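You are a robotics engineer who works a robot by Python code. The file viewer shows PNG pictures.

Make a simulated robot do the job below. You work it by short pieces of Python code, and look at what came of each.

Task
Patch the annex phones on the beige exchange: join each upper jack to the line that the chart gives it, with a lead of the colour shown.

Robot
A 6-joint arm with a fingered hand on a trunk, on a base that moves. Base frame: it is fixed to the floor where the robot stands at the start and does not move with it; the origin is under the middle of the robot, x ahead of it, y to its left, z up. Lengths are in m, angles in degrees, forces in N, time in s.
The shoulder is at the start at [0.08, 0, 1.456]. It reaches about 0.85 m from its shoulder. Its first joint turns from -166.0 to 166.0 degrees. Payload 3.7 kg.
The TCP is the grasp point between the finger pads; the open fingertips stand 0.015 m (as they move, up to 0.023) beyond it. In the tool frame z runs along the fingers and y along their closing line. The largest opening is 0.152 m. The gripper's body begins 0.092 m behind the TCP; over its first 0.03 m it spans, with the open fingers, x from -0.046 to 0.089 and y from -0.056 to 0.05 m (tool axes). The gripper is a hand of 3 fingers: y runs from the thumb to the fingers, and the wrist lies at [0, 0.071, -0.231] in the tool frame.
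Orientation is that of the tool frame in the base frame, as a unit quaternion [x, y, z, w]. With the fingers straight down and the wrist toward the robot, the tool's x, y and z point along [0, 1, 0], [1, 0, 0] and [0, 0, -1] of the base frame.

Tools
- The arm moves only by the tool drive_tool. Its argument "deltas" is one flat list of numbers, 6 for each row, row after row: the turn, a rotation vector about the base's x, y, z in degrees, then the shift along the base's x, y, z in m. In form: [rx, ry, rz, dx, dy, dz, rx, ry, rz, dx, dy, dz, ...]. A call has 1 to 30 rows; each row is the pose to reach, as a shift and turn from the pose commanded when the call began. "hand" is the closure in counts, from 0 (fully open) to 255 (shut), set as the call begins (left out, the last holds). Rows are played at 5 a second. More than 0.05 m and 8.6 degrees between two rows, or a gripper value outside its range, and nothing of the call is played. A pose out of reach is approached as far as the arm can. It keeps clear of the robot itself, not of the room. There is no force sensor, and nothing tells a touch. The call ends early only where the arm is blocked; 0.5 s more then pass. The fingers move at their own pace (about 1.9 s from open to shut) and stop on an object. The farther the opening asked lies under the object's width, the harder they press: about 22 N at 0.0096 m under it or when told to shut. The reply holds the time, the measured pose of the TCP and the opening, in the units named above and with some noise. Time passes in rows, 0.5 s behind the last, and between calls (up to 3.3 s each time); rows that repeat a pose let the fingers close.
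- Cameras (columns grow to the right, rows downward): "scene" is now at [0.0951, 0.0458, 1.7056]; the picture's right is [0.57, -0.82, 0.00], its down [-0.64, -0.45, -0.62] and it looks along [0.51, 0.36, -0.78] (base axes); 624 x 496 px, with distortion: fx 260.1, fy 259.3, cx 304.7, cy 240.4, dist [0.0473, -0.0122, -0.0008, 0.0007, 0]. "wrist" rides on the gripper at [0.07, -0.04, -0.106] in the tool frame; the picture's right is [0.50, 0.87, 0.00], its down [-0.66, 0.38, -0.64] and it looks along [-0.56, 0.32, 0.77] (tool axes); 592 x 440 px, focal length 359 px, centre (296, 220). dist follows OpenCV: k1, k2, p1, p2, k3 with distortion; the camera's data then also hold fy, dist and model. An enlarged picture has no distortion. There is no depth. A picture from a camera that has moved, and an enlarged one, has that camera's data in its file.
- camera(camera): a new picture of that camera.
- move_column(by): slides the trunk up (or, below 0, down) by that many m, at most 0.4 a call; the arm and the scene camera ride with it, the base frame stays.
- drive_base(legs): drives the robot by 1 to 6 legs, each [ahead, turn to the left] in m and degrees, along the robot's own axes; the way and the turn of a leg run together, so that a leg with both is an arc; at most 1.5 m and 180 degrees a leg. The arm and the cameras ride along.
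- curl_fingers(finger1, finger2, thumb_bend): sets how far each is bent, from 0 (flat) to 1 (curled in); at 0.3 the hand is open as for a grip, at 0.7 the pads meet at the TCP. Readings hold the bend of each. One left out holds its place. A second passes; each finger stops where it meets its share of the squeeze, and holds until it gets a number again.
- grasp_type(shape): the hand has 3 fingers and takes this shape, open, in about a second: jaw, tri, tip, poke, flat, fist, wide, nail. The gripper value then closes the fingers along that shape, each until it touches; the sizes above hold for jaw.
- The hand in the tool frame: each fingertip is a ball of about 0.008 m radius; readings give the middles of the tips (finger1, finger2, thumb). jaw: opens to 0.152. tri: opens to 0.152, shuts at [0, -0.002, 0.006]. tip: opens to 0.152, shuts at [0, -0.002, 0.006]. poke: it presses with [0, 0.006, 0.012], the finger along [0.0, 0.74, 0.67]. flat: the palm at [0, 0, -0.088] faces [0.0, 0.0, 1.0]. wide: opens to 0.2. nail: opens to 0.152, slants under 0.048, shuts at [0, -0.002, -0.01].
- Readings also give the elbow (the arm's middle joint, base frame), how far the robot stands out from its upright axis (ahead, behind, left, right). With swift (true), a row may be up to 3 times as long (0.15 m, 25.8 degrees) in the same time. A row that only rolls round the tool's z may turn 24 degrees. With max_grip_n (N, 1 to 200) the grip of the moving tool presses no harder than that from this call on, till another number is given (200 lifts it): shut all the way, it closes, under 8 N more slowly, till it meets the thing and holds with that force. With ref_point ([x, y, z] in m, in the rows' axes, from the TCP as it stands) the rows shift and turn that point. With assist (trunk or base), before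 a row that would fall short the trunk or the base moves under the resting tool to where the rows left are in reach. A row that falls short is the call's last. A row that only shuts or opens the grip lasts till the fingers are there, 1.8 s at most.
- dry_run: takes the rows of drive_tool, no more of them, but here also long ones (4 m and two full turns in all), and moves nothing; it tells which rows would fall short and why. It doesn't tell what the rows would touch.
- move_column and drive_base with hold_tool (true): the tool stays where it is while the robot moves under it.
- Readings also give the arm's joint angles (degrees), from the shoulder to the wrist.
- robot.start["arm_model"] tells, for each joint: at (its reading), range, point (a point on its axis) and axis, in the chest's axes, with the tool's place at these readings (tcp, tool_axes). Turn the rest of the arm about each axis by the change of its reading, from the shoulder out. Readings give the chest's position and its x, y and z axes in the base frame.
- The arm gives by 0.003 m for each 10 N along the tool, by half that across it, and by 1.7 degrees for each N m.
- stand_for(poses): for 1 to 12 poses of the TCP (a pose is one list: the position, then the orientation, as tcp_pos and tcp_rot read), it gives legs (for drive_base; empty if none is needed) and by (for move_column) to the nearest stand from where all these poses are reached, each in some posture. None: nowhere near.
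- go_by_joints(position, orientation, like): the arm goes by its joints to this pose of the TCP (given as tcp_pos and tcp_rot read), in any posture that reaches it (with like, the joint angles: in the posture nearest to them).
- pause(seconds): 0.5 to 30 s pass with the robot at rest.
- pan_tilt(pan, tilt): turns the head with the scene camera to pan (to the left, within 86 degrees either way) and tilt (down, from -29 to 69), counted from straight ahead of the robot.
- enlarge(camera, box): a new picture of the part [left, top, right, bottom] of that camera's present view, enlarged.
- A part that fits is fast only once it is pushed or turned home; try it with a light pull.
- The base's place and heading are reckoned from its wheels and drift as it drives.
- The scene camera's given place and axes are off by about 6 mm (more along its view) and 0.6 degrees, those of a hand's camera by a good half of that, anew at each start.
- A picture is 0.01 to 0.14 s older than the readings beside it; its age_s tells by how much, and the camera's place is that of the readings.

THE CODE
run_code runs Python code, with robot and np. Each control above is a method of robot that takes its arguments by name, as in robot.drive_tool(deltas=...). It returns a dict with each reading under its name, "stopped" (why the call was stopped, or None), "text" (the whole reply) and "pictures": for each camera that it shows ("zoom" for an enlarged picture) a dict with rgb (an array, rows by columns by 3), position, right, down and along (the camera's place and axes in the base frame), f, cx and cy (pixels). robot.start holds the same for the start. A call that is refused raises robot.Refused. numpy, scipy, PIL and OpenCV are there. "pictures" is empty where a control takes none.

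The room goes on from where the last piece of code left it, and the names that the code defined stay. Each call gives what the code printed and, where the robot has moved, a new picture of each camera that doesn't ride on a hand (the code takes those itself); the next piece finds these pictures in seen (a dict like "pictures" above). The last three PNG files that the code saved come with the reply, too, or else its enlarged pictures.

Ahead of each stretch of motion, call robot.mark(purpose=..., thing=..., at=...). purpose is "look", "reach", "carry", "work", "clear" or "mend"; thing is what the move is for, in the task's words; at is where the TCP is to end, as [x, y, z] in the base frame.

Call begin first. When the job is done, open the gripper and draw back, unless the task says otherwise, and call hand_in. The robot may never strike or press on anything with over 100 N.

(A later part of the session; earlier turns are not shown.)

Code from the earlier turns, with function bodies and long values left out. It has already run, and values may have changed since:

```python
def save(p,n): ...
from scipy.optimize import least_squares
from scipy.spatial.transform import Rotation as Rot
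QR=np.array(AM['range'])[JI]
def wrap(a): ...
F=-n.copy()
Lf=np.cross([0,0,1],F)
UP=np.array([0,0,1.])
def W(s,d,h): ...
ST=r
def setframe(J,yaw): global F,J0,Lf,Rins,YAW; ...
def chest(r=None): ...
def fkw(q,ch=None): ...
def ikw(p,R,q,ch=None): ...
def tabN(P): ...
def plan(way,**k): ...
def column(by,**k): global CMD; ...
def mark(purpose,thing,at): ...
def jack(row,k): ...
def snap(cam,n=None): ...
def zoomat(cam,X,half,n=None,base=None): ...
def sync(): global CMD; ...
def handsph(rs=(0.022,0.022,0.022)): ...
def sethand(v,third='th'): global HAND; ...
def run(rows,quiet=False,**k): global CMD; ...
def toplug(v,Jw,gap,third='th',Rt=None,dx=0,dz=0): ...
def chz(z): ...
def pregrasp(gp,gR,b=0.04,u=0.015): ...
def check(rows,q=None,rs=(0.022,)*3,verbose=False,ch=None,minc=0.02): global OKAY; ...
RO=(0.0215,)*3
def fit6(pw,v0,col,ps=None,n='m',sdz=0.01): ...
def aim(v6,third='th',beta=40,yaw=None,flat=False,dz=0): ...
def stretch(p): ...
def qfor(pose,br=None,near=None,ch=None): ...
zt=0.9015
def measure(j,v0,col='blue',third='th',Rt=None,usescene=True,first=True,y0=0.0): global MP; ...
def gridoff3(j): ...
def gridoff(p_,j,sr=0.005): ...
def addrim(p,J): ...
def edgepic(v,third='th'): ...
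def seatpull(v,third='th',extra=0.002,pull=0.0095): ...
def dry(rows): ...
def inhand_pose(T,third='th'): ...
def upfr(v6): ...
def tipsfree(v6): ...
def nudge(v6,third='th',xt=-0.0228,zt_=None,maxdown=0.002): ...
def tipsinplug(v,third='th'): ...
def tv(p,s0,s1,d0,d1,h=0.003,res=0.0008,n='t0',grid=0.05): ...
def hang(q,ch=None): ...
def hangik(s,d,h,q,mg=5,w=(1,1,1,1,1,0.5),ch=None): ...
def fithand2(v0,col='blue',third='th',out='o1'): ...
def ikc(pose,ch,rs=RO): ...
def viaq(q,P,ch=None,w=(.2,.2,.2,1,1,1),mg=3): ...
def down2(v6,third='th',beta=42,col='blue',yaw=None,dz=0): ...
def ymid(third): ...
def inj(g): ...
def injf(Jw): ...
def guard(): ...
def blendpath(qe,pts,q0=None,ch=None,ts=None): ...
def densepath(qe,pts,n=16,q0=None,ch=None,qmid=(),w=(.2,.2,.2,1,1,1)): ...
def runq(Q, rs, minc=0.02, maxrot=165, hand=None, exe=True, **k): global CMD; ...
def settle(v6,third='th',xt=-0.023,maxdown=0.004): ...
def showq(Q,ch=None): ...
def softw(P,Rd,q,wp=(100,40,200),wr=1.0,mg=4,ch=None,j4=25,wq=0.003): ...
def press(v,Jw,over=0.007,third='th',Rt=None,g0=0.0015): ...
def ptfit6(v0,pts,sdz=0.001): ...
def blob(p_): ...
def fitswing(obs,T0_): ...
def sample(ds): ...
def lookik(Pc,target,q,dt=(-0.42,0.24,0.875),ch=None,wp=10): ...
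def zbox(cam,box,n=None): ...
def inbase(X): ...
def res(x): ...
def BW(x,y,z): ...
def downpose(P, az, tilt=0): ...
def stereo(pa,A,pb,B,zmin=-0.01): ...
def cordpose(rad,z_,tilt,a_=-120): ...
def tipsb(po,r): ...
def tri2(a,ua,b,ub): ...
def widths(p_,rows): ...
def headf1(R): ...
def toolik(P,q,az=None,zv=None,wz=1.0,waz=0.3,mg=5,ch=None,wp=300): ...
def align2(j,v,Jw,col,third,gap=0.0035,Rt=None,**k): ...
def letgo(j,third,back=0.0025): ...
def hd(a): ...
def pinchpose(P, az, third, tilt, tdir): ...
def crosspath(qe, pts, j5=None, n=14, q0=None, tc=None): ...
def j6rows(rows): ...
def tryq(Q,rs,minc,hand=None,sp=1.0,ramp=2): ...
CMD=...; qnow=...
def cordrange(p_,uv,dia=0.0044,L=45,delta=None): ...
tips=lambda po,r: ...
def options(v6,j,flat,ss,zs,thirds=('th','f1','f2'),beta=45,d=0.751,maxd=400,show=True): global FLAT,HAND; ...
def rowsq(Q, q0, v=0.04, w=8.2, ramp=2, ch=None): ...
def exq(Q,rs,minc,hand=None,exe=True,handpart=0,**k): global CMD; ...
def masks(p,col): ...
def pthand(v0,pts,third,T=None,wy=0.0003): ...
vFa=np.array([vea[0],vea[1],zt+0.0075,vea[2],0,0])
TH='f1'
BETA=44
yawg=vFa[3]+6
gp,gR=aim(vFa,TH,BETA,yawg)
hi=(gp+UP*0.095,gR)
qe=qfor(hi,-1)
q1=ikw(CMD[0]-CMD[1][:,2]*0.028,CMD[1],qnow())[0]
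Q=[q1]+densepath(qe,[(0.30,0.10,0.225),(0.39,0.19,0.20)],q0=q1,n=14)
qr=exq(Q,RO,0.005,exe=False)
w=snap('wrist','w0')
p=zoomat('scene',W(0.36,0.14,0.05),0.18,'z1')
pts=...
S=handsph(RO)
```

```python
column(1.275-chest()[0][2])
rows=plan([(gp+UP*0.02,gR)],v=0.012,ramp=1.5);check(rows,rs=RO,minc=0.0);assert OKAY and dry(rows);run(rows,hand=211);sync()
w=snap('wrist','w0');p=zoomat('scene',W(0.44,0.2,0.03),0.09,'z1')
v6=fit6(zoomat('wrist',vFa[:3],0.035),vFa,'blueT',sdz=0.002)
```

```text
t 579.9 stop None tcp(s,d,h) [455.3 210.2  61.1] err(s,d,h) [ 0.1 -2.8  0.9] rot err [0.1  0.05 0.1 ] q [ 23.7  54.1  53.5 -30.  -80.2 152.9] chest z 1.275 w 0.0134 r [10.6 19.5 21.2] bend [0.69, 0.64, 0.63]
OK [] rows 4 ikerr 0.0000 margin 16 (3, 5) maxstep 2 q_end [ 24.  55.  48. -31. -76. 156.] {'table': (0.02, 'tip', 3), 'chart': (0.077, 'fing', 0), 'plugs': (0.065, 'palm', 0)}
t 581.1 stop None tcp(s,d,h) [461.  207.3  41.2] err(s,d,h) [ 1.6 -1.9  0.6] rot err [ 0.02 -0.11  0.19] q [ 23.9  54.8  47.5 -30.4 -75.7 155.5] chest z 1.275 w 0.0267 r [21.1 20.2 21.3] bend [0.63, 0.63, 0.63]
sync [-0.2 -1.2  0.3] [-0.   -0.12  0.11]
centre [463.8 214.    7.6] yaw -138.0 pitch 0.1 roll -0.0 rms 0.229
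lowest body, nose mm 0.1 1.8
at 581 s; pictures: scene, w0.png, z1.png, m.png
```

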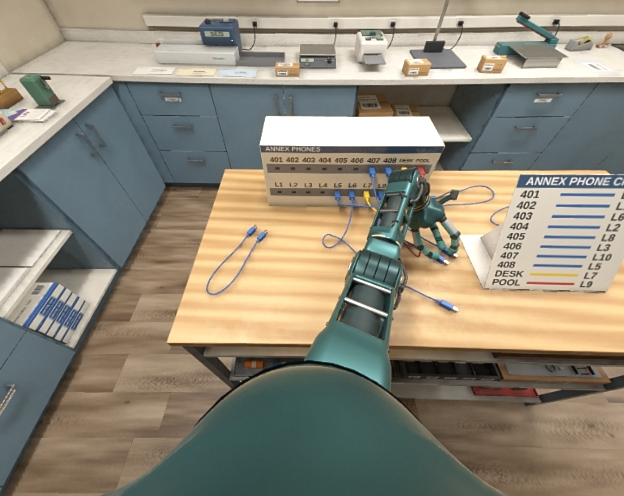

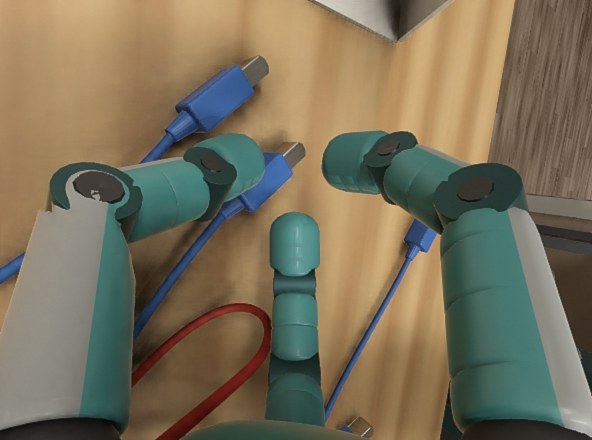

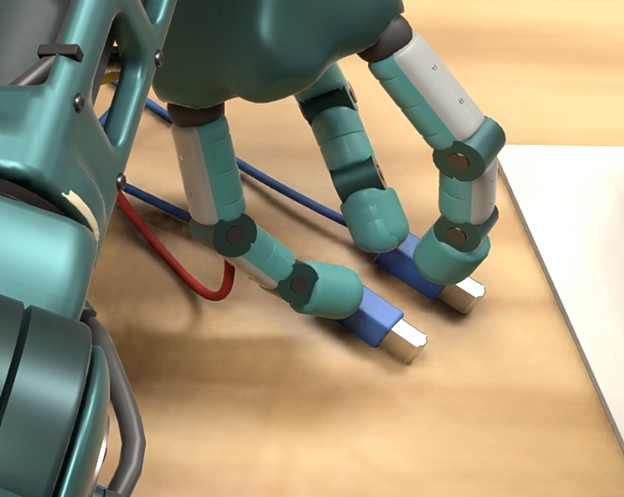

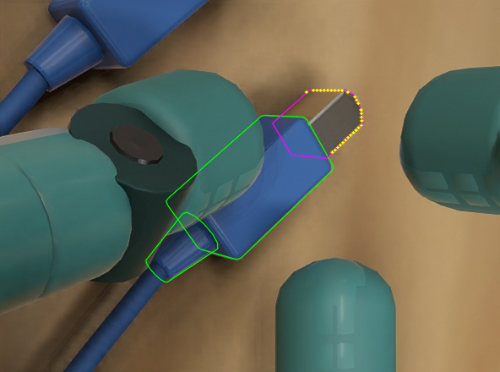

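```python
yawg=v6[3]+4.5
v6=down2(v6,TH,BETA,'blueT',yaw=yawg);w=snap('wrist','w0')
```

```text
OK [] rows 4 ikerr 0.0000 margin 14 (3, 5) maxstep 2 q_end [ 24.  55.  43. -31. -72. 158.] {'table': (-0.0, 'tip', 3), 'chart': (0.078, 'fing', 0), 'plugs': (0.065, 'palm', 3)}
t 582.4 stop None tcp(s,d,h) [458.9 207.9  21.1] err(s,d,h) [-0.8 -1.4  0.5] rot err [ 0.5   0.24 -0.  ] q [ 23.9  55.5  41.9 -31.  -72.2 158.4] chest z 1.2751 w 0.0269 r [21.1 22.3 21.3] bend [0.63, 0.63, 0.63]
centre [464.5 212.9   8.1] yaw -138.6 pitch 1.2 roll -0.2 rms 0.211
lowest body, nose mm 0.3 1.8
tips [[-2.0, 0.1, 23.4], [-22.5, -20.7, 0.2], [-25.6, 16.9, 0.2]] h [np.float64(31.3), np.float64(8.6), np.float64(8.5)]
at 582 s; pictures: scene, m.png, w0.png
```

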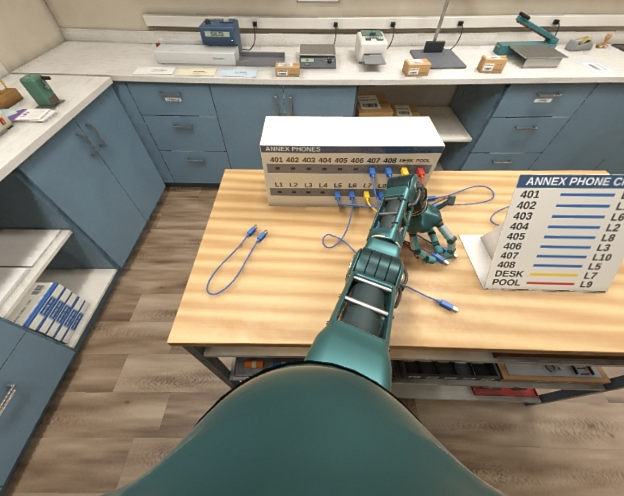

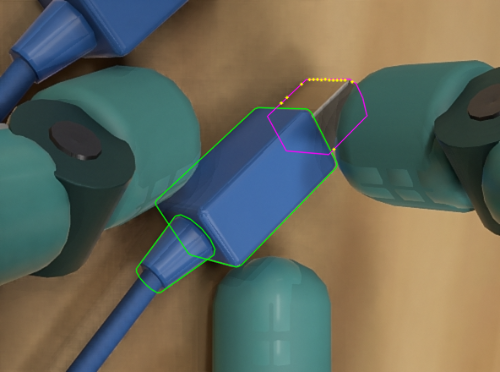

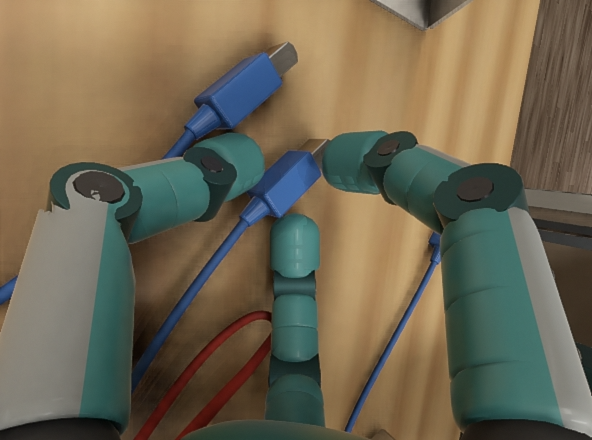

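```python
settle(v6,TH,xt=-0.0228,maxdown=0.003)
vh=fithand2(np.array([0,0,0.002,0,-2,0]),'blueT',TH);sethand(vh,TH)
j=(1,6);print([ikc(toplug(vh,jack(*j),g,TH),None) for g in (0.012,-0.021)])
RS=tuple(float(np.hypot(*x[:2])) for x in ST['fingertips'])
```

```text
settle [ 1.3  1.9 -1. ]
tips [[-14.7, 1.2, 16.8], [-19.9, -10.3, 5.0], [-21.9, 13.1, 4.5]] h [np.float64(24.9), np.float64(13.3), np.float64(12.7)]
t 584.5 stop None tcp(s,d,h) [462.3 208.   21.1] err(s,d,h) [ 0.3 -1.   1.6] rot err [0.26 0.41 0.16] q [ 24.2  55.7  41.3 -31.2 -71.6 158.4] chest z 1.275 w 0.0176 r [ 1.4 12.  14. ] bend [0.76, 0.69, 0.65]
[[-0.0011, -0.0008, -0.0026], [-0.0106, 0.0057, 0.0048], [-0.0004, -0.014, 0.0038]]
in hand [-1.2  1.9  1.5] [-3.   0.5  0.5] rms 0.25
tips in plug frame [[-21.7, -1.6, 12.4], [-19.7, -12.1, 3.8], [-21.0, 10.1, 3.6]]
[[[-6, 38, 79, -53, -91, 21]], [[-6, 44, 67, -53, -87, 26]]]
at 585 s; pictures: scene, o1.png
```

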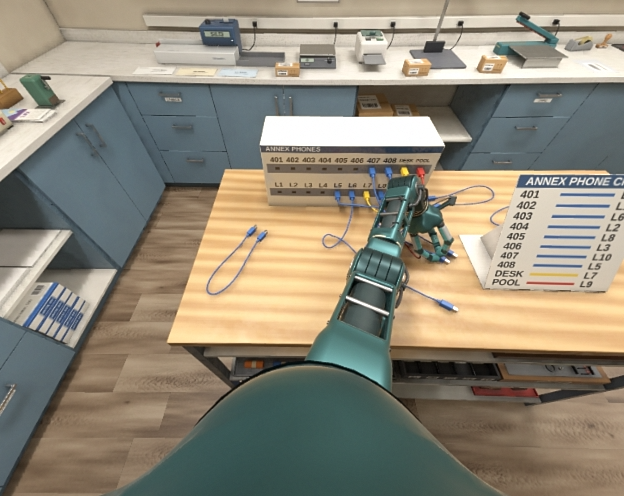

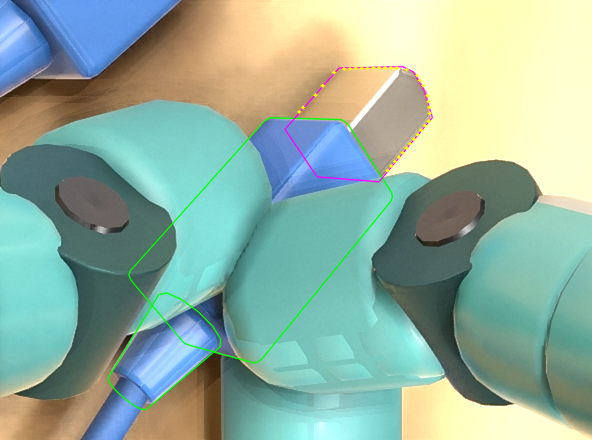

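```python
q0=qnow()
def plugik(P,q,yaw=None,pitch=None,w=(1,1,1,1,1,0.5),mg=5,ch=None):
    q0=np.array(q,float);lo,hi=QR[:,0]+mg,QR[:,1]-mg
    def res(x):
        p_,R_,_=fkw(x,ch);xa=(R_@HAND[1])[:,0];o=[(tabN(p_+R_@HAND[0])-np.array(P))*3000,(x-q0)*np.array(w)*0.1]
        if yaw is not None: o.append([wrap(np.degrees(np.arctan2(xa[1],xa[0]))-YAW-yaw)*0.5])
        if pitch is not None: o.append([(-np.degrees(np.arcsin(xa[2]))-pitch)*0.5])
        return np.concatenate(o)
    return least_squares(res,np.clip(q0,lo+.1,hi-.1),bounds=(lo,hi)).x
pre=toplug(vh,jack(*j),0.01,TH);qe=qfor(pre,-1)
K1=[plugik((0.485,0.265,0.075),[28,45,70,-30,-80,148]),plugik((0.50,0.32,0.20),[33,35,100,-30,-85,135]),plugik((0.505,0.30,0.36),[33,45,100,-30,-85,120])]
K1.append(hangik(0.47,0.19,0.0,[30,60,85,-30,-85,105]));K1.append(hangik(0.46,0.21,0.09,[28,65,85,-30,-85,100]))
K2=[hangik(0.25,0.20,0.11,[5,65,90,-35,-85,85]),hangik(0.035,0.075,0.05,[-15,70,70,-40,-85,70])]
K3=[hangik(0.035,0.07,0.0,K2[-1]),hangik(0.04,0.15,-0.05,K2[-1]+[0,-15,15,0,0,-10]),hangik(0.07,0.24,-0.13,[-18,35,110,-45,-90,50]),plugik((0.15,0.15,0.27),[-15,30,110,-48,-92,38]),plugik((0.205,0.075,0.185),[-10,32,95,-50,-91,27]),qe]
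showq(K1+K2+K3)
for q in K3: 
    p_,R_,_=fkw(q);b=p_+R_@HAND[0]-(R_@HAND[1])[:,0]*0.038;print(np.linalg.norm(b-W(0.035,0.11,0.005)).round(3),end=' ')
```

```text
q [ 25.  71.  91. -31. -83. 103.] hang [ 0.47  0.19 -0.  ] plug [0.531 0.22  0.494] yaw -116 pitch -30 elbow [0.23 0.37 0.29] wrist [0.28 0.26 0.53]
q [ 24.  78.  93. -31. -82.  96.] hang [0.46 0.21 0.09] plug [0.515 0.242 0.589] yaw -120 pitch -35 elbow [0.23 0.36 0.34] wrist [0.26 0.29 0.59]
q [ -4.  76. 109. -46. -89.  83.] hang [0.25 0.2  0.11] plug [0.305 0.219 0.615] yaw -109 pitch -41 elbow [0.07 0.33 0.32] wrist [0.07 0.32 0.59]
q [-24.  78.  78. -45. -89.  72.] hang [0.035 0.075 0.05 ] plug [0.071 0.042 0.563] yaw -48 pitch -51 elbow [-0.05  0.36  0.34] wrist [-0.11  0.23  0.56]
q [-23.  74.  77. -45. -91.  75.] hang [0.035 0.07  0.   ] plug [0.073 0.033 0.51 ] yaw -45 pitch -47 elbow [-0.05  0.36  0.32] wrist [-0.11  0.22  0.53]
q [-28.  60. 102. -53. -98.  69.] hang [ 0.04  0.15 -0.05] plug [0.079 0.117 0.461] yaw -50 pitch -49 elbow [-0.06  0.4   0.23] wrist [-0.11  0.29  0.47]
q [-32.  35. 129. -58. -95.  55.] hang [ 0.07  0.24 -0.13] plug [0.093 0.204 0.387] yaw -32 pitch -57 elbow [-0.03  0.48  0.11] wrist [-0.09  0.39  0.36]
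[ 26.  47.  72. -33. -86. 149.] plug [0.485 0.265 0.075] yaw -135 pitch -0 zup 0.99 wrist [0.31 0.2  0.26]
[ 27.  39. 109. -35. -89. 134.] plug [0.5  0.32 0.2 ] yaw -132 pitch -4 zup 0.90 wrist [0.28 0.31 0.34]
[ 25.  52. 112. -37. -88. 119.] plug [0.505 0.3   0.36 ] yaw -128 pitch -15 zup 0.77 wrist [0.25 0.31 0.43]
[ 25.  71.  91. -31. -83. 103.] plug [0.531 0.22  0.494] yaw -116 pitch -30 zup 0.74 wrist [0.28 0.26 0.53]
[ 24.  78.  93. -31. -82.  96.] plug [0.515 0.242 0.589] yaw -120 pitch -35 zup 0.64 wrist [0.26 0.29 0.59]
[ -4.  76. 109. -46. -89.  83.] plug [0.305 0.219 0.615] yaw -109 pitch -41 zup 0.56 wrist [0.07 0.32 0.59]
[-24.  78.  78. -45. -89.  72.] plug [0.071 0.042 0.563] yaw -48 pitch -51 zup 0.62 wrist [-0.11  0.23  0.56]
[-23.  74.  77. -45. -91.  75.] plug [0.073 0.033 0.51 ] yaw -45 pitch -47 zup 0.66 wrist [-0.11  0.22  0.53]
[-28.  60. 102. -53. -98.  69.] plug [0.079 0.117 0.461] yaw -50 pitch -49 zup 0.64 wrist [-0.11  0.29  0.47]
[-32.  35. 129. -58. -95.  55.] plug [0.093 0.204 0.387] yaw -32 pitch -57 zup 0.46 wrist [-0.09  0.39  0.36]
[-20.  26. 118. -53. -95.  48.] plug [0.15 0.15 0.27] yaw -13 pitch -40 zup 0.35 wrist [-0.04  0.33  0.27]
[-10.  30.  97. -51. -93.  31.] plug [0.205 0.075 0.185] yaw -3 pitch -15 zup 0.12 wrist [0.01 0.25 0.22]
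[ -6.  38.  79. -53. -91.  21.] plug [0.229 0.023 0.152] yaw -0 pitch 0 zup 0.00 wrist [0.03 0.19 0.21]
0.481 0.429 0.37 0.273 0.239 0.249
at 585 s; pictures: none, as the robot has not moved
```

```python
K1=K1[:4]+[hangik(0.465,0.21,0.075,K1[3]+[0,3,3,0,0,-4]),hangik(0.46,0.225,0.15,K1[3]+[0,10,3,0,0,-8])]
qr=exq(K1,RS,0.01,exe=False,v=0.034,ramp=3)
print([tabN(hang(q)).round(2).tolist() for q in qr[::2]])
mark('carry','blue lead, out from under the other cords',fkw(K1[-1])[0])
exq(K1,RS,0.01,v=0.034,ramp=3)
p=snap('scene');z=zoomat('scene',W(0.42,0.2,0.15),0.25,'z1');w=snap('wrist','w0');print(ST['fingertips'])
```

```text
q [ 25.  76.  94. -30. -82.  98.] hang [0.465 0.21  0.075] plug [0.521 0.242 0.573] yaw -120 pitch -34 elbow [0.23 0.36 0.32] wrist [0.26 0.29 0.57]
q [ 25.  83.  93. -29. -80.  93.] hang [0.46  0.225 0.15 ] plug [0.512 0.258 0.652] yaw -123 pitch -38 elbow [0.23 0.36 0.37] wrist [0.26 0.31 0.62]
OK [] rows 24 ikerr 0.0000 margin 14 (0, 5) maxstep 12 q_end [ 25.  83.  93. -29. -80.  93.] {'table': (0.006, 'tip', 0), 'chart': (0.059, 'cam', 3), 'plugs': (0.068, 'flange', 0)}
parts [24]
[[0.42, 0.17, -0.45], [0.43, 0.2, -0.41], [0.44, 0.22, -0.35], [0.44, 0.25, -0.29], [0.44, 0.27, -0.24], [0.44, 0.26, -0.18], [0.45, 0.25, -0.11], [0.46, 0.23, -0.06], [0.47, 0.19, -0.02], [0.47, 0.2, 0.04], [0.46, 0.22, 0.1], [0.46, 0.22, 0.14]]
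OK [] rows 24 ikerr 0.0000 margin 14 (0, 5) maxstep 12 q_end [ 25.  83.  93. -29. -80.  93.] {'table': (0.006, 'tip', 0), 'chart': (0.059, 'cam', 3), 'plugs': (0.068, 'flange', 0)}
parts [24]
t 589.8 stop None tcp(s,d,h) [491.5 257.4 646.8] err(s,d,h) [1.1 1.5 1.1] rot err [-0.09  0.07 -0.32] q [ 25.3  82.9  92.5 -29.1 -80.2  92.8] chest z 1.275 w 0.015 r [ 4.  12.8 14.4] bend [0.77, 0.68, 0.66]
sync [ 1.5  1.1 -0.8] [-0.08  0.15 -0.4 ]
[[-0.0034, -0.0021, -0.0042], [-0.0109, 0.0068, 0.0058], [0.0006, -0.0144, 0.0051]]
at 590 s; pictures: scene, z1.png, w0.png
```

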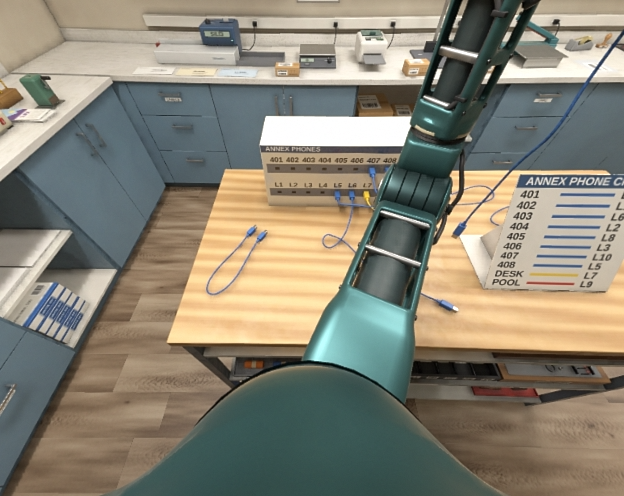

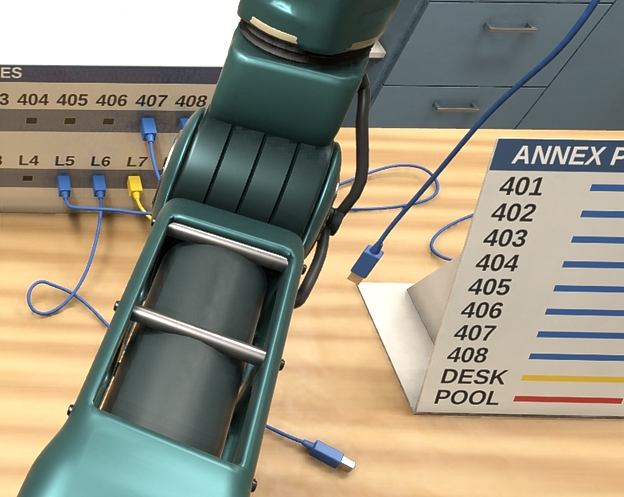

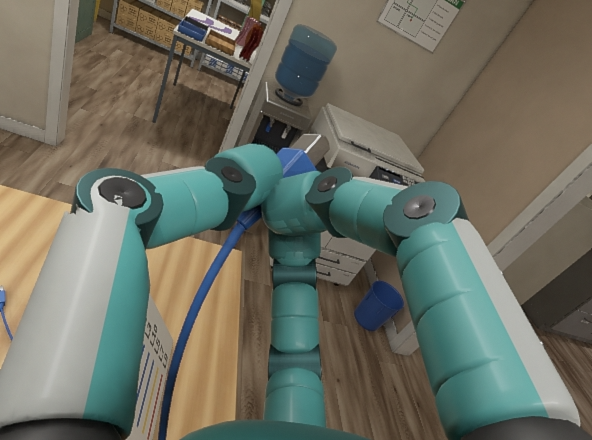

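```python
import io,contextlib
def quiet(f,*a,**k):
    with contextlib.redirect_stdout(io.StringIO()): return f(*a,**k)
vh=fithand2(vh,'blue',TH)
qa=ikw(*CMD,qnow())[0];A_=tabN(hang(qa));B_=np.array([0.035,0.075,0.095]);qb=hangik(*B_,[-24,82,78,-42,-87,70])
n=17;k=np.arange(n)+0.5;sp=np.minimum(1,np.minimum(k,n-k)/6.75);u=np.cumsum(sp)/sp.sum()
QT=[quiet(hangik,*(A_+(B_-A_)*t),qa+(qb-qa)*t) for t in u]
qd=quiet(hangik,0.035,0.07,0.0,qb+[0,-6,0,-2,-3,3])
hs=[0.09,0.078,0.062,0.046,0.032,0.02,0.01,0.002,-0.004]
QD=[quiet(hangik,0.035,0.075-0.005*(0.095-h_)/0.095,h_,qb+(qd-qb)*(0.095-h_)/0.095) for h_ in hs]
rows=[tuple(fkw(q)[:2]) for q in QT+QD];check(rows,rs=RS,minc=0.02)
al=[CMD]+rows;print([(round(np.linalg.norm(a[0]-b[0]),3),round(np.degrees(Rot.from_matrix(a[1]@b[1].T).magnitude()),1)) for a,b in zip(al,al[1:])])
```

```text
in hand [-0.7  2.1 -0.4] [-6.9  0.3  2.8] rms 0.22
tips in plug frame [[-24.4, -1.5, 13.7], [-19.2, -13.4, 5.6], [-20.0, 10.7, 4.5]]
q [-24.  82.  79. -43. -88.  70.] hang [0.035 0.075 0.095] plug [0.066 0.047 0.612] yaw -49 pitch -58 elbow [-0.05  0.36  0.36] wrist [-0.1   0.25  0.6 ]
OK [] rows 26 ikerr 0.0000 margin 23 (9, 4) maxstep 5 q_end [-24.  74.  78. -45. -92.  75.] {}
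[(np.float64(0.003), np.float64(0.2)), (np.float64(0.01), np.float64(0.6)), (np.float64(0.016), np.float64(1.0)), (np.float64(0.023), np.float64(1.5)), (np.float64(0.029), np.float64(2.2)), (np.float64(0.036), np.float64(2.9)), (np.float64(0.043), np.float64(3.9)), (np.float64(0.045), np.float64(4.6)), (np.float64(0.046), np.float64(5.1)), (np.float64(0.048), np.float64(5.7)), (np.float64(0.047), np.float64(6.2)), (np.float64(0.041), np.float64(5.7)), (np.float64(0.034), np.float64(5.1)), (np.float64(0.027), np.float64(4.2)), (np.float64(0.02), np.float64(3.2)), (np.float64(0.012), np.float64(2.0)), (np.float64(0.004), np.float64(0.7)), (np.float64(0.005), np.float64(0.6)), (np.float64(0.012), np.float64(1.3)), (np.float64(0.017), np.float64(1.8)), (np.float64(0.017), np.float64(1.7)), (np.float64(0.014), np.float64(1.5)), (np.float64(0.012), np.float64(1.3)), (np.float64(0.01), np.float64(1.1)), (np.float64(0.008), np.float64(0.8)), (np.float64(0.006), np.float64(0.6))]
at 593 s; pictures: o1.png
```

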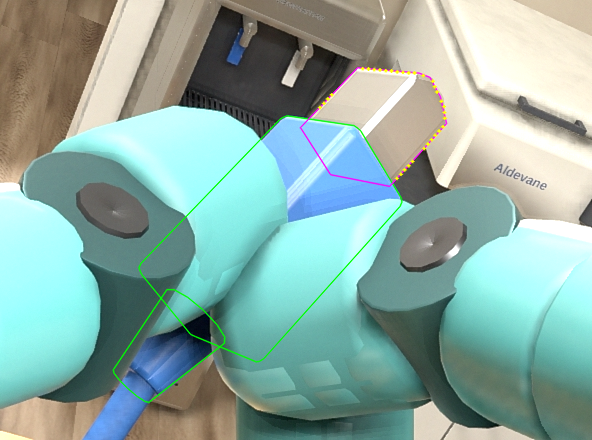

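```python
vq=vh.copy();vq[1]-=0.001;vq[2]-=0.001;sethand(vq,TH)
pre=toplug(vq,jack(*j),0.013,TH);qe=qfor(pre,-1,near=np.array([-6,38,79,-53,-91,21]))
K3b=[quiet(hangik,0.04,0.15,-0.05,K3[1]),quiet(hangik,0.07,0.235,-0.13,K3[2]),K3[3],K3[4],qe]
r3,q3=rowsq(K3b,QD[-1],v=0.036,w=8.2,ramp=2.5);print(len(r3),qe.round(0))
check(rows+r3,rs=RS,minc=0.008);assert OKAY and dry(rows)
mark('carry','blue lead to jack 406, its free plug set down facing the exchange',pre[0])
run(rows,quiet=True);z0=zoomat('scene',W(0.04,0.1,0.05),0.15,'z2')
assert dry(r3);run(r3);sync()
w=snap('wrist','w0');z=zoomat('scene',W(0.08,0.15,0.03),0.2,'z1');print(ST['fingertips'])
USEEXC=True
vh,Jw,T=measure(j,vq,'blue',TH,usescene=False,first=False);tipsinplug(vh,TH)
```

```text
19 [ -8.  40.  74. -57. -92.  26.]
OK [] rows 45 ikerr 0.0000 margin 17 (29, 4) maxstep 10 q_end [ -8.  40.  74. -57. -92.  26.] {'table': (0.047, 'elbow', 38), 'exch': (0.027, 'fing', 44), 'plugs': (0.035, 'tip', 44)}
t 606.5 stop None tcp(s,d,h) [216.   42.3 154.1] err(s,d,h) [ 1.  -2.6  1.3] rot err [-0.    0.16 -0.3 ] q [ -7.7  40.5  72.6 -57.  -92.4  26.4] chest z 1.275 w 0.0 r [6.1 6.5 6.8] bend [0.71, 0.7, 0.7]
sync [-0.4 -3.3  2. ] [-0.1   0.16 -0.32]
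[[0.0052, 0.0031, 0.007], [-0.0062, 0.0021, 0.0062], [-0.0002, -0.0068, 0.0055]]
grid [((1, 5), 0.5, [-1.8, 0.6]), ((1, 6), 0.5, [-1.7, 1.0])] offset(right,nearer,up) [-1.6 -0.1  1.1]
inhand [ 0.8 -2.1 -8.9] [-9.4  0.1 -7.2] rms 0.71 nE [3]
tip-jack (right,gap,up) [6.7 8.  6.1] rot(F,up,left) [-10.    2.2  -0.1]
tips in plug frame [[-10.6, 0.9, 20.3], [-19.0, -3.1, 13.6], [-18.9, 7.4, 16.0]]
at 607 s; pictures: scene, w0.png, z1.png, m.png
```

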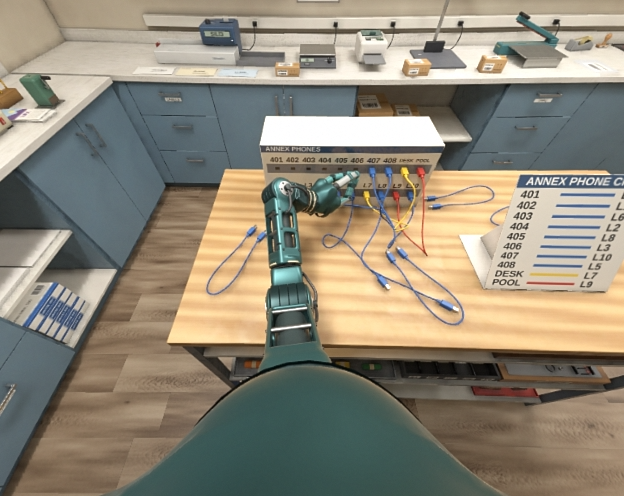

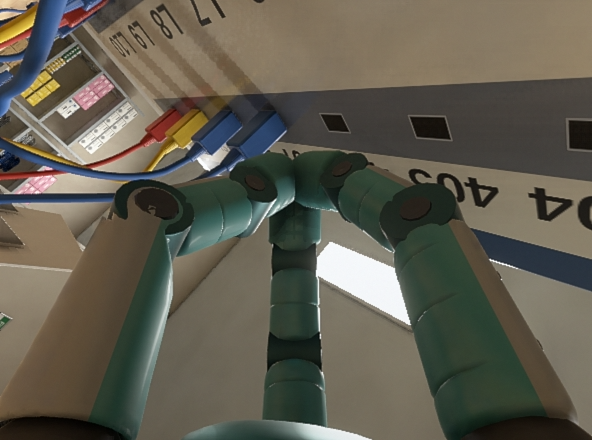

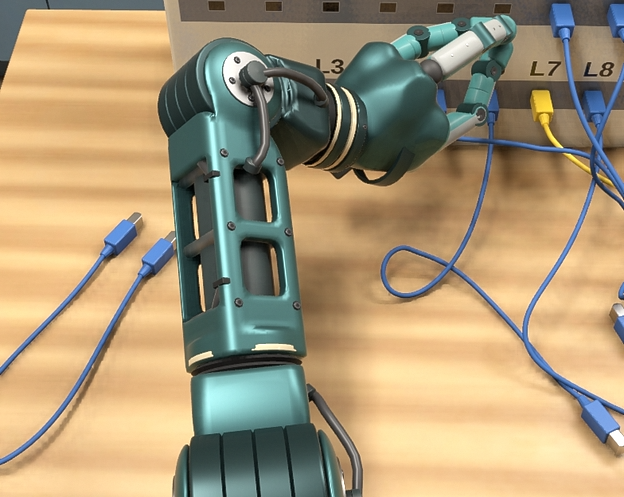

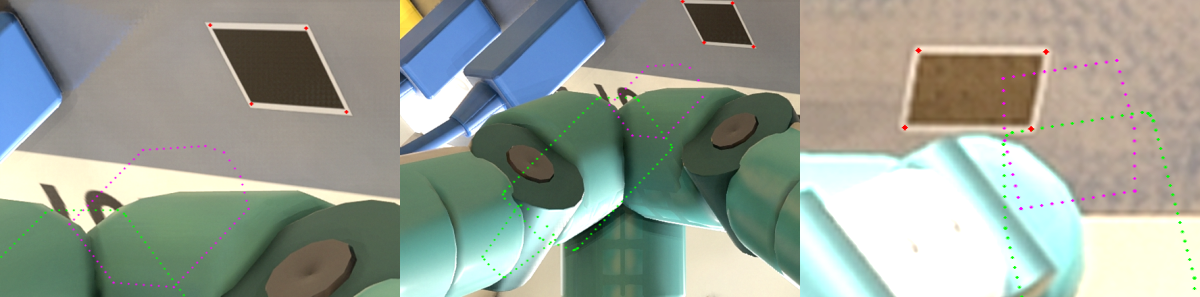

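```python
USEEXC=False
p=snap('scene');tv(p,0.1,0.6,0.0,0.47,res=0.0007)
z=zoomat('scene',W(0.36,0.27,0.01),0.17,'z1');pf_=zoomat('scene',W(0.34,0.21,0.01),0.06,'z2')
```

```text
at 607 s; pictures: t0.png, z1.png, z2.png
```

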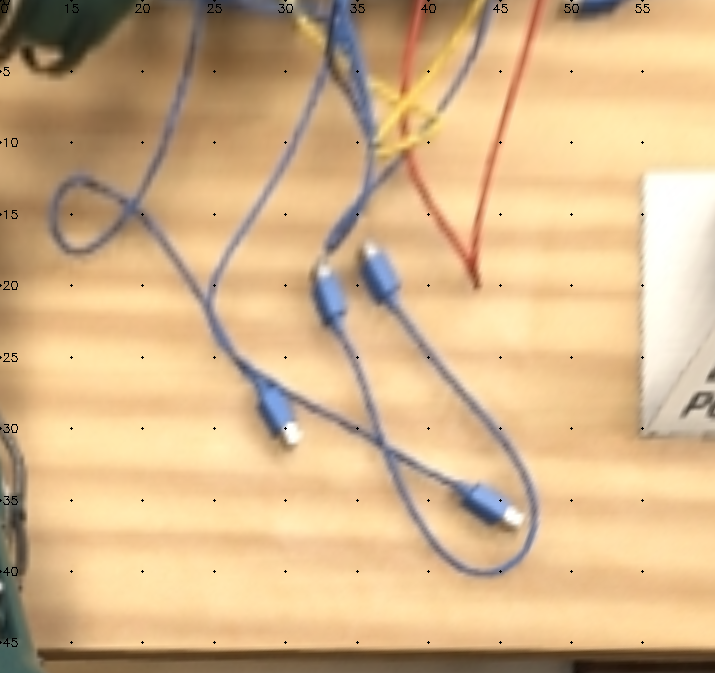

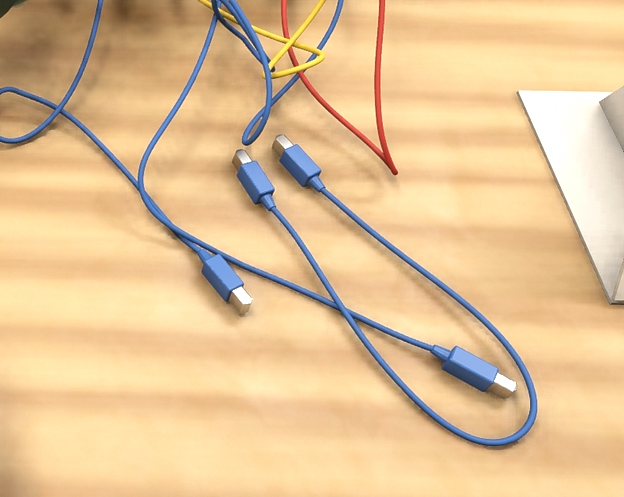

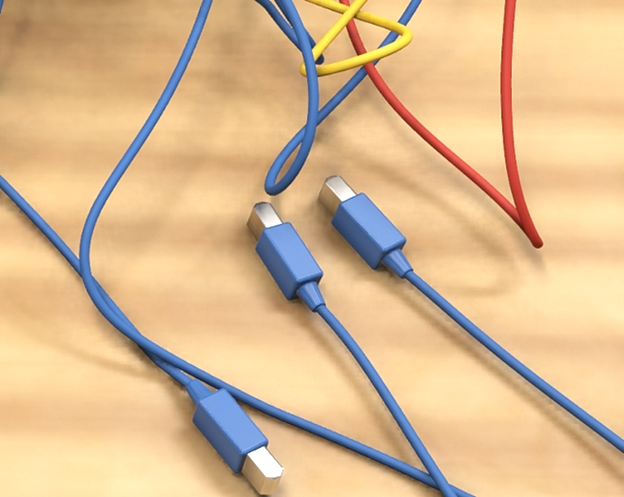

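```python
TH='th';FLAT=False;BETA=46
vA2=np.array([*W(-0.05,0.138,0)[:2],zt+0.0075,YAW-28,0,0])
gp,gR=aim(vA2,TH,BETA);pre=pregrasp(gp,gR,0.008,0.025)
vv=np.array([0,ymid('th'),0.001,-1,0,0])
for z_ in (1.325,1.335,1.345): print(z_,ikc(pre,chz(z_)),[[x for x in ikc(toplug(vv,jack(0,k_),g,'th'),chz(z_)) if x[4]<0 and x[3]<0] for k_ in (4,3) for g in (0.012,-0.021)])
```

```text
1.325 [[-36, 21, 87, -75, -67, -113]] [[[-8, 20, 66, -112, -10, -157]], [[-8, 28, 54, -135, -12, -135]], [[-15, 22, 63, -108, -16, -162]], [[-14, 30, 50, -125, -18, -144]]]
1.335 [[-36, 21, 86, -76, -67, -111]] [[[-8, 21, 63, -124, -11, -145]], [[-8, 28, 50, -143, -15, -126]], [[-15, 23, 60, -116, -17, -153]], [[-14, 31, 46, -132, -20, -136]]]
1.345 [[-36, 21, 84, -77, -66, -109]] [[[-8, 21, 60, -133, -13, -136]], [[-8, 30, 46, -149, -17, -120]], [[-15, 23, 56, -123, -19, -146]], [[-14, 32, 41, -139, -22, -129]]]
at 607 s; pictures: none, as the robot has not moved
```

```python
mark('reach','plug of the left blue lead, for line L4',gp)
column(1.33-chest()[0][2])
qe=qfor(pre,-1);Q=densepath(qe,[(0.15,0.09,0.195),(0.02,0.135,0.13)],n=14)
exq(Q,RO,0.012,hand=211)
w=snap('wrist','w0');v6=fit6(zoomat('wrist',vA2[:3],0.035),vA2,'blueT',sdz=0.002)
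```

```text
t 607.8 stop None tcp(s,d,h) [214.6  42.7 209.8] err(s,d,h) [0.  1.1 2. ] rot err [0.13 0.02 0.16] q [ -7.7  40.4  73.  -56.9 -92.6  26.1] chest z 1.328 w 0.0 r [6.1 6.5 6.8] bend [0.71, 0.7, 0.7]
OK [] rows 22 ikerr 0.0000 margin 23 (0, 4) maxstep 9 q_end [ -36.   21.   87.  -75.  -67. -112.] {'table': (0.03, 'tip', 21), 'exch': (0.016, 'fing', 0), 'plugs': (0.044, 'tip', 0)}
parts [22]
t 612.5 stop None tcp(s,d,h) [-54.3 149.   55.2] err(s,d,h) [1.  0.8 3.9] rot err [ 0.1   0.09 -0.5 ] q [ -35.7   21.3   87.5  -75.   -68.  -113.1] chest z 1.3281 w 0.0261 r [22.4 21.  21.1] bend [0.63, 0.63, 0.63]
sync [-1.1  0.9  4.3] [ 0.19  0.03 -0.39]
centre [-50.6 142.1   9.7] yaw -29.9 pitch 1.5 roll 0.8 rms 0.248
lowest body, nose mm 1.8 3.2
at 613 s; pictures: scene, w0.png, m.png
```

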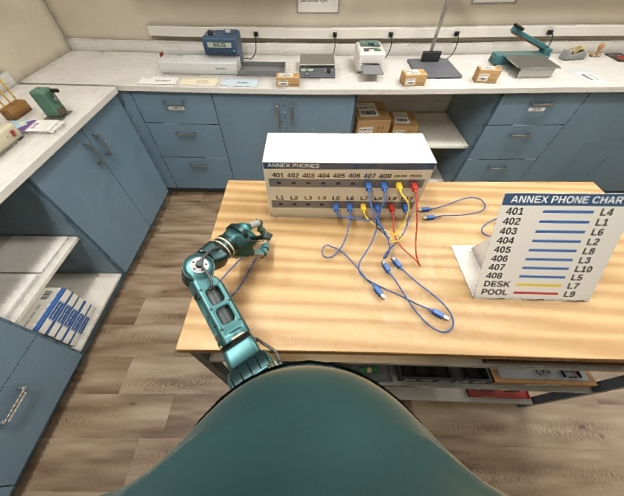

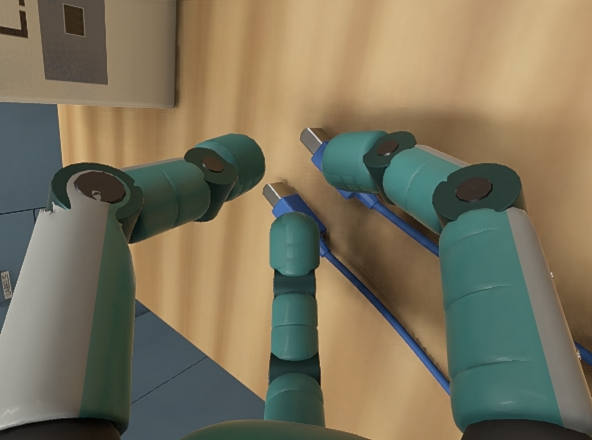

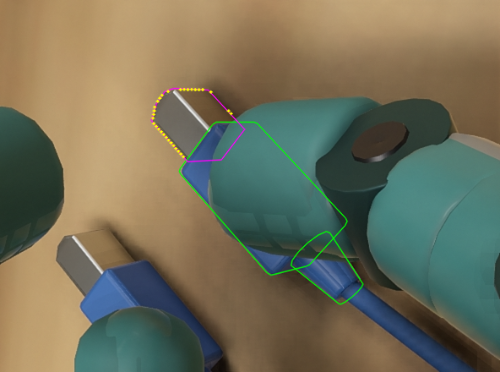

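```python
v6=fit6(zoomat('wrist',vA2[:3],0.035),np.r_[v6[:2],zt+0.0075,v6[3],0,0],'blueT',sdz=0.0005)
v6=down2(v6,TH,BETA,'blueT',yaw=v6[3]+2);w=snap('wrist','w0')
```

```text
centre [-50.6 141.9   9.4] yaw -30.0 pitch 1.2 roll 0.6 rms 0.274
lowest body, nose mm 1.5 3.0
OK [] rows 5 ikerr 0.0000 margin 47 (0, 4) maxstep 2 q_end [ -35.   20.   81.  -78.  -65. -106.] {'table': (-0.0, 'tip', 4)}
t 613.8 stop None tcp(s,d,h) [-51.9 146.5  20.3] err(s,d,h) [ 1.7 -0.5 -0.2] rot err [ 0.28 -0.02  0.15] q [ -35.    20.1   81.6  -77.5  -65.2 -105.8] chest z 1.3281 w 0.0261 r [22.4 20.2 21.1] bend [0.63, 0.63, 0.63]
centre [-48.9 141.7   8.7] yaw -30.1 pitch 1.4 roll 1.5 rms 0.262
lowest body, nose mm 0.7 2.2
tips [[-22.1, -19.7, -1.0], [-22.2, 17.4, -1.0], [0.1, 0.6, 21.4]] h [np.float64(7.4), np.float64(8.3), np.float64(29.7)]
at 614 s; pictures: scene, m.png, w0.png
```

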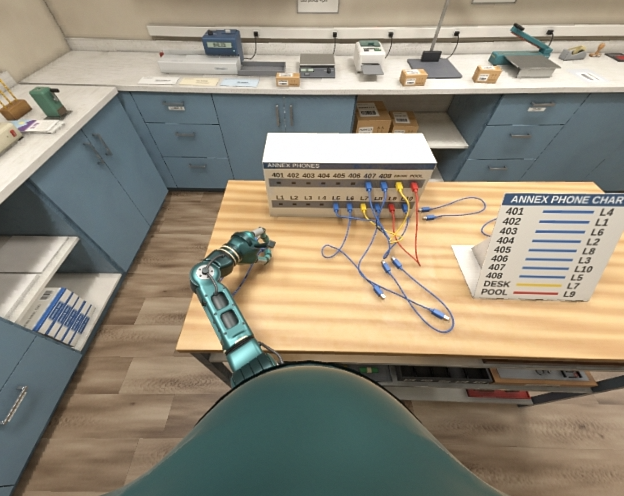

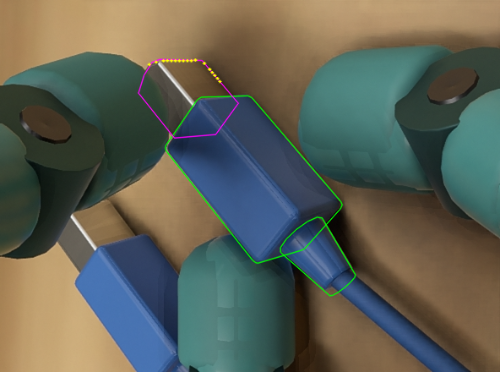

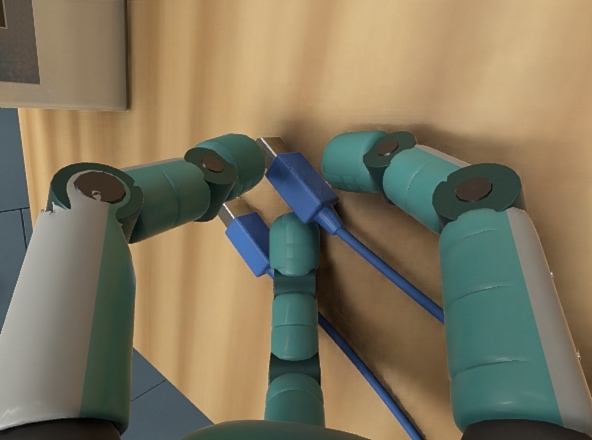

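```python
v=v6.copy();v[2]-=0.0018;v[4]=0;v[5]=0
settle(v,TH,xt=-0.023,maxdown=0.003)
vh=fithand2(np.array([0,0,0.002,-1,0,0]),'blueT',TH);sethand(vh,TH)
RS=tuple(float(np.hypot(*x[:2])) for x in ST['fingertips']);j=(0,4)
print([ikc(toplug(vh,jack(*j),g,TH),None) for g in (0.012,-0.021)])
pre=toplug(vh,jack(*j),0.01,TH);qe=qfor(pre,-1)
Q=densepath(qe,[(-0.03,0.14,0.075),(0.06,0.09,0.09)],n=14);qr=exq(Q,RS,0.005,exe=False,v=0.03)
```

```text
settle [-0.8  1.1 -1.8]
tips [[-22.3, -11.6, 3.9], [-23.0, 12.7, 3.9], [-10.9, 1.4, 16.7]] h [np.float64(10.8), np.float64(10.7), np.float64(23.6)]
t 616.3 stop None tcp(s,d,h) [-52.9 146.7  18.9] err(s,d,h) [ 2.2 -0.5  0.2] rot err [0.25 0.1  0.05] q [ -35.1   20.2   81.3  -77.6  -65.2 -105.5] chest z 1.3281 w 0.0188 r [13.2 13.7  4.2] bend [0.69, 0.68, 0.67]
[[0.0113, 0.0069, 0.0022], [-0.0119, 0.0068, 0.0033], [0.0007, -0.0041, -0.0008]]
in hand [ 0.4 -0.6  4.2] [-0.2 -1.1 -0.4] rms 0.20
tips in plug frame [[-23.5, -10.7, 2.2], [-23.1, 12.5, 1.7], [-18.9, -0.1, 12.6]]
[[[-7, 20, 67, -107, -8, -162], [-7, 20, 67, 73, 8, 18]], [[-7, 27, 55, -135, -10, -134], [-7, 27, 55, 46, 10, 45]]]
OK [] rows 15 ikerr 0.0000 margin 11 (14, 5) maxstep 5 q_end [  -7.   20.   66. -109.   -8. -161.] {'table': (0.005, 'tip', 0), 'exch': (0.027, 'fing', 14), 'plugs': (0.03, 'tip', 14)}
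parts [15]
at 616 s; pictures: scene, o1.png
```

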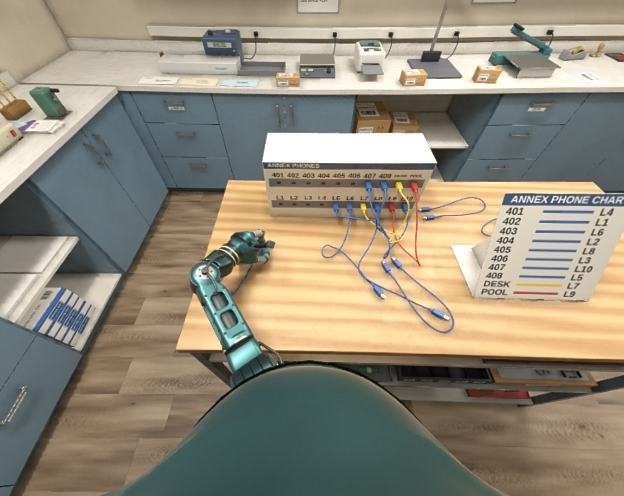

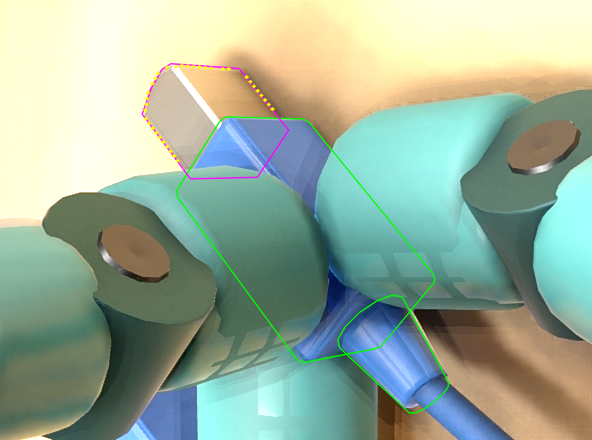

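```python
mark('carry','blue lead to line L4',pre[0])
exq(Q,RS,0.005,v=0.03)
vh,Jw,T=measure(j,vh,'blue',TH);tipsinplug(vh,TH)
print([ikc(toplug(vh,Jw,g,TH),None) for g in (0.0035,-0.021)])
```

```text
OK [] rows 15 ikerr 0.0000 margin 11 (14, 5) maxstep 5 q_end [  -7.   20.   66. -109.   -8. -161.] {'table': (0.005, 'tip', 0), 'exch': (0.027, 'fing', 14), 'plugs': (0.03, 'tip', 14)}
parts [15]
t 619.8 stop None tcp(s,d,h) [129.6  44.8  61.3] err(s,d,h) [ 0.9  0.5 -0.3] rot err [ 0.17  0.29 -0.13] q [  -7.3   19.8   66.8 -105.3   -7.9 -163.8] chest z 1.3281 w 0.0182 r [13.2 13.7  5.6] bend [0.69, 0.69, 0.67]
sync [ 0.8  1.6 -1.1] [ 0.09  0.24 -0.08]
grid [((0, 3), 0.42, [-0.3, -0.2]), ((0, 4), 0.35, [0.5, -0.1])] offset(right,nearer,up) [-1.2  1.6  1. ]
inhand [ 0.9 -0.2  3.5] [-0.4 -0.9 -0. ] rms 0.23 nE [32, 30]
tip-jack (right,gap,up) [ 2.6  9.5 -2.8] rot(F,up,left) [0.5 0.2 0.4]
tips in plug frame [[-24.1, -11.1, 3.0], [-23.6, 12.1, 2.4], [-17.5, 0.6, 13.6]]
[[[-8, 21, 65, -113, -9, -157], [-8, 21, 65, 68, 9, 23]], [[-7, 26, 56, -132, -10, -138], [-7, 26, 56, 48, 10, 42]]]
at 620 s; pictures: scene, m.png
```

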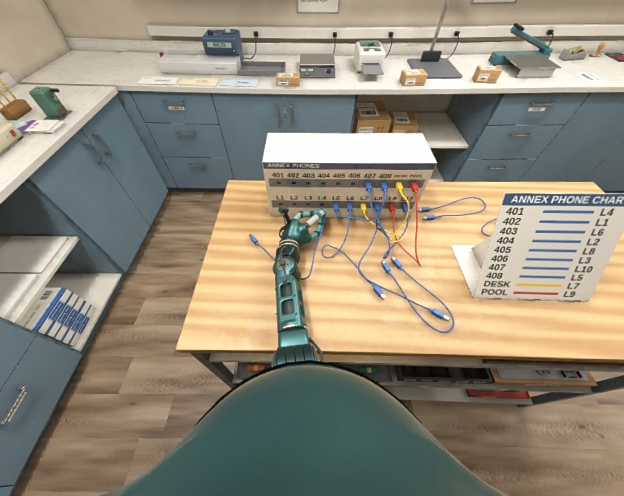

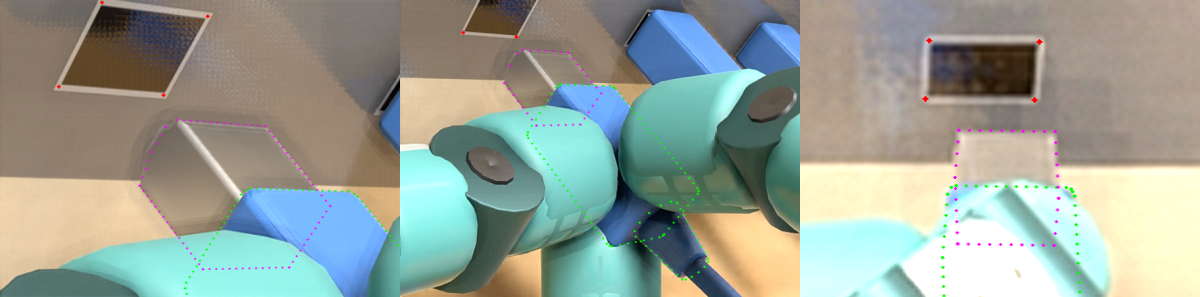

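```python
za=zoomat('wrist',jack(0,5)-F*0.008,0.022);save(stretch(za),'za.png')
zb=zoomat('scene',jack(0,5)-F*0.008-Lf*0.02,0.05,'zb')
vh,Jw,T=align2(j,vh,Jw,'blue',TH)
```

```text
OK [] rows 3 ikerr 0.0000 margin 10 (0, 5) maxstep 4 q_end [  -8.   21.   65. -113.   -9. -157.] {'table': (0.009, 'fing', 0), 'exch': (0.023, 'fing', 2), 'plugs': (0.03, 'tip', 0)}
sync [ 1.1 -0.4 -0.5] [-0.32 -0.07  0.1 ]
grid [((0, 3), 0.49, [0.7, 0.3]), ((0, 4), 0.31, [1.2, 0.3])] offset(right,nearer,up) [0.1 0.9 1. ]
inhand [ 1.1 -0.   3.1] [-1.6 -1.5 -0.3] rms 0.23 nE [30, 11]
tip-jack (right,gap,up) [-0.6  3.5 -0.3] rot(F,up,left) [-0.5  1.3 -0.6]
tips in plug frame [[-24.1, -11.3, 3.4], [-23.8, 11.9, 2.8], [-16.4, 0.2, 14.3]]
at 621 s; pictures: scene, za.png, zb.png, m.png
```

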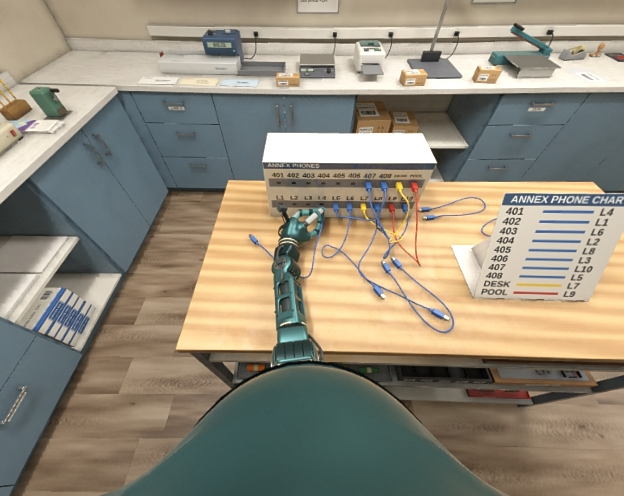

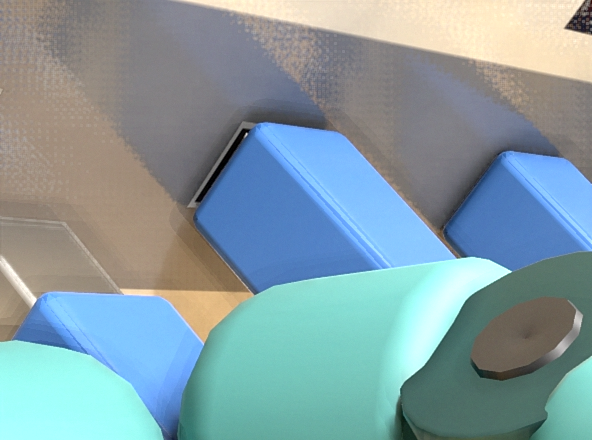

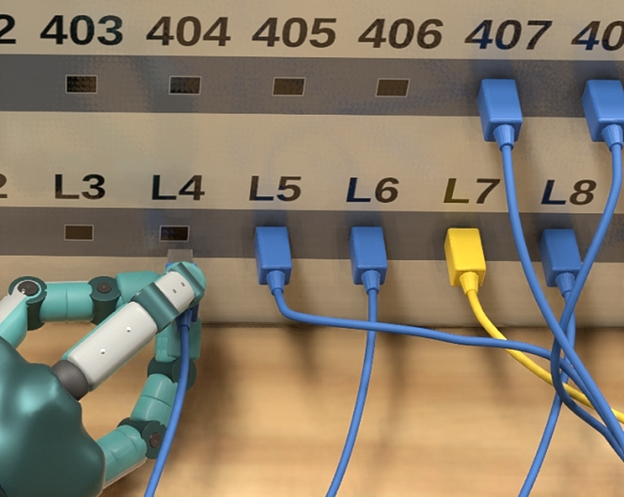

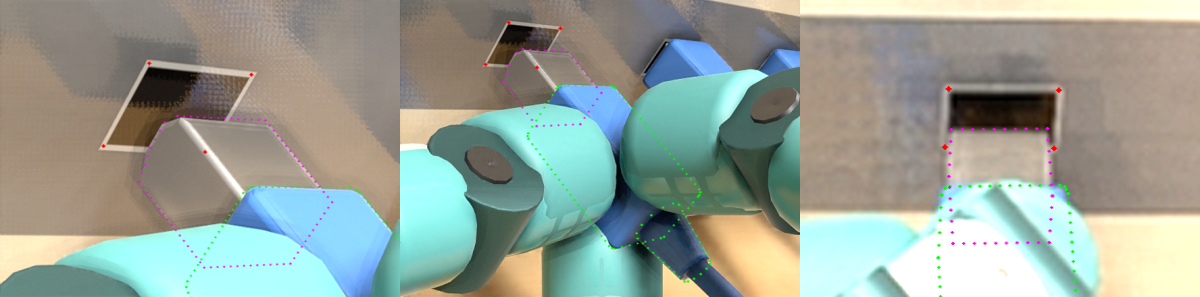

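```python
press(vh,Jw,0.0072,TH)
za=zoomat('wrist',jack(0,5)-F*0.008,0.022);save(stretch(za),'za.png')
```

```text
OK [] rows 8 ikerr 0.0000 margin 8 (0, 5) maxstep 9 q_end [  -8.   27.   55. -123.  -11. -146.] {'table': (0.011, 'fing', 0), 'exch': (-0.002, 'fing', 7), 'plugs': (0.031, 'tip', 0)}
t 623.0 stop None tcp(s,d,h) [127.6  19.9  63.1] err(s,d,h) [-0.1  4.7 -0.1] rot err [ 0.1  -0.18 -0.27] q [  -7.9   26.8   55.5 -121.5  -11.7 -147.5] chest z 1.3277 w 0.0199 r [13.6 13.6  8.6] bend [0.69, 0.69, 0.67]
body front (if unslipped) depth -2.0 lag [0.4 4.2 1. ] tips [[0.0117, 0.007, 0.0017], [-0.0113, 0.0075, 0.003], [-0.0004, -0.0086, 0.0019]]
at 623 s; pictures: scene, m.png, za.png
```

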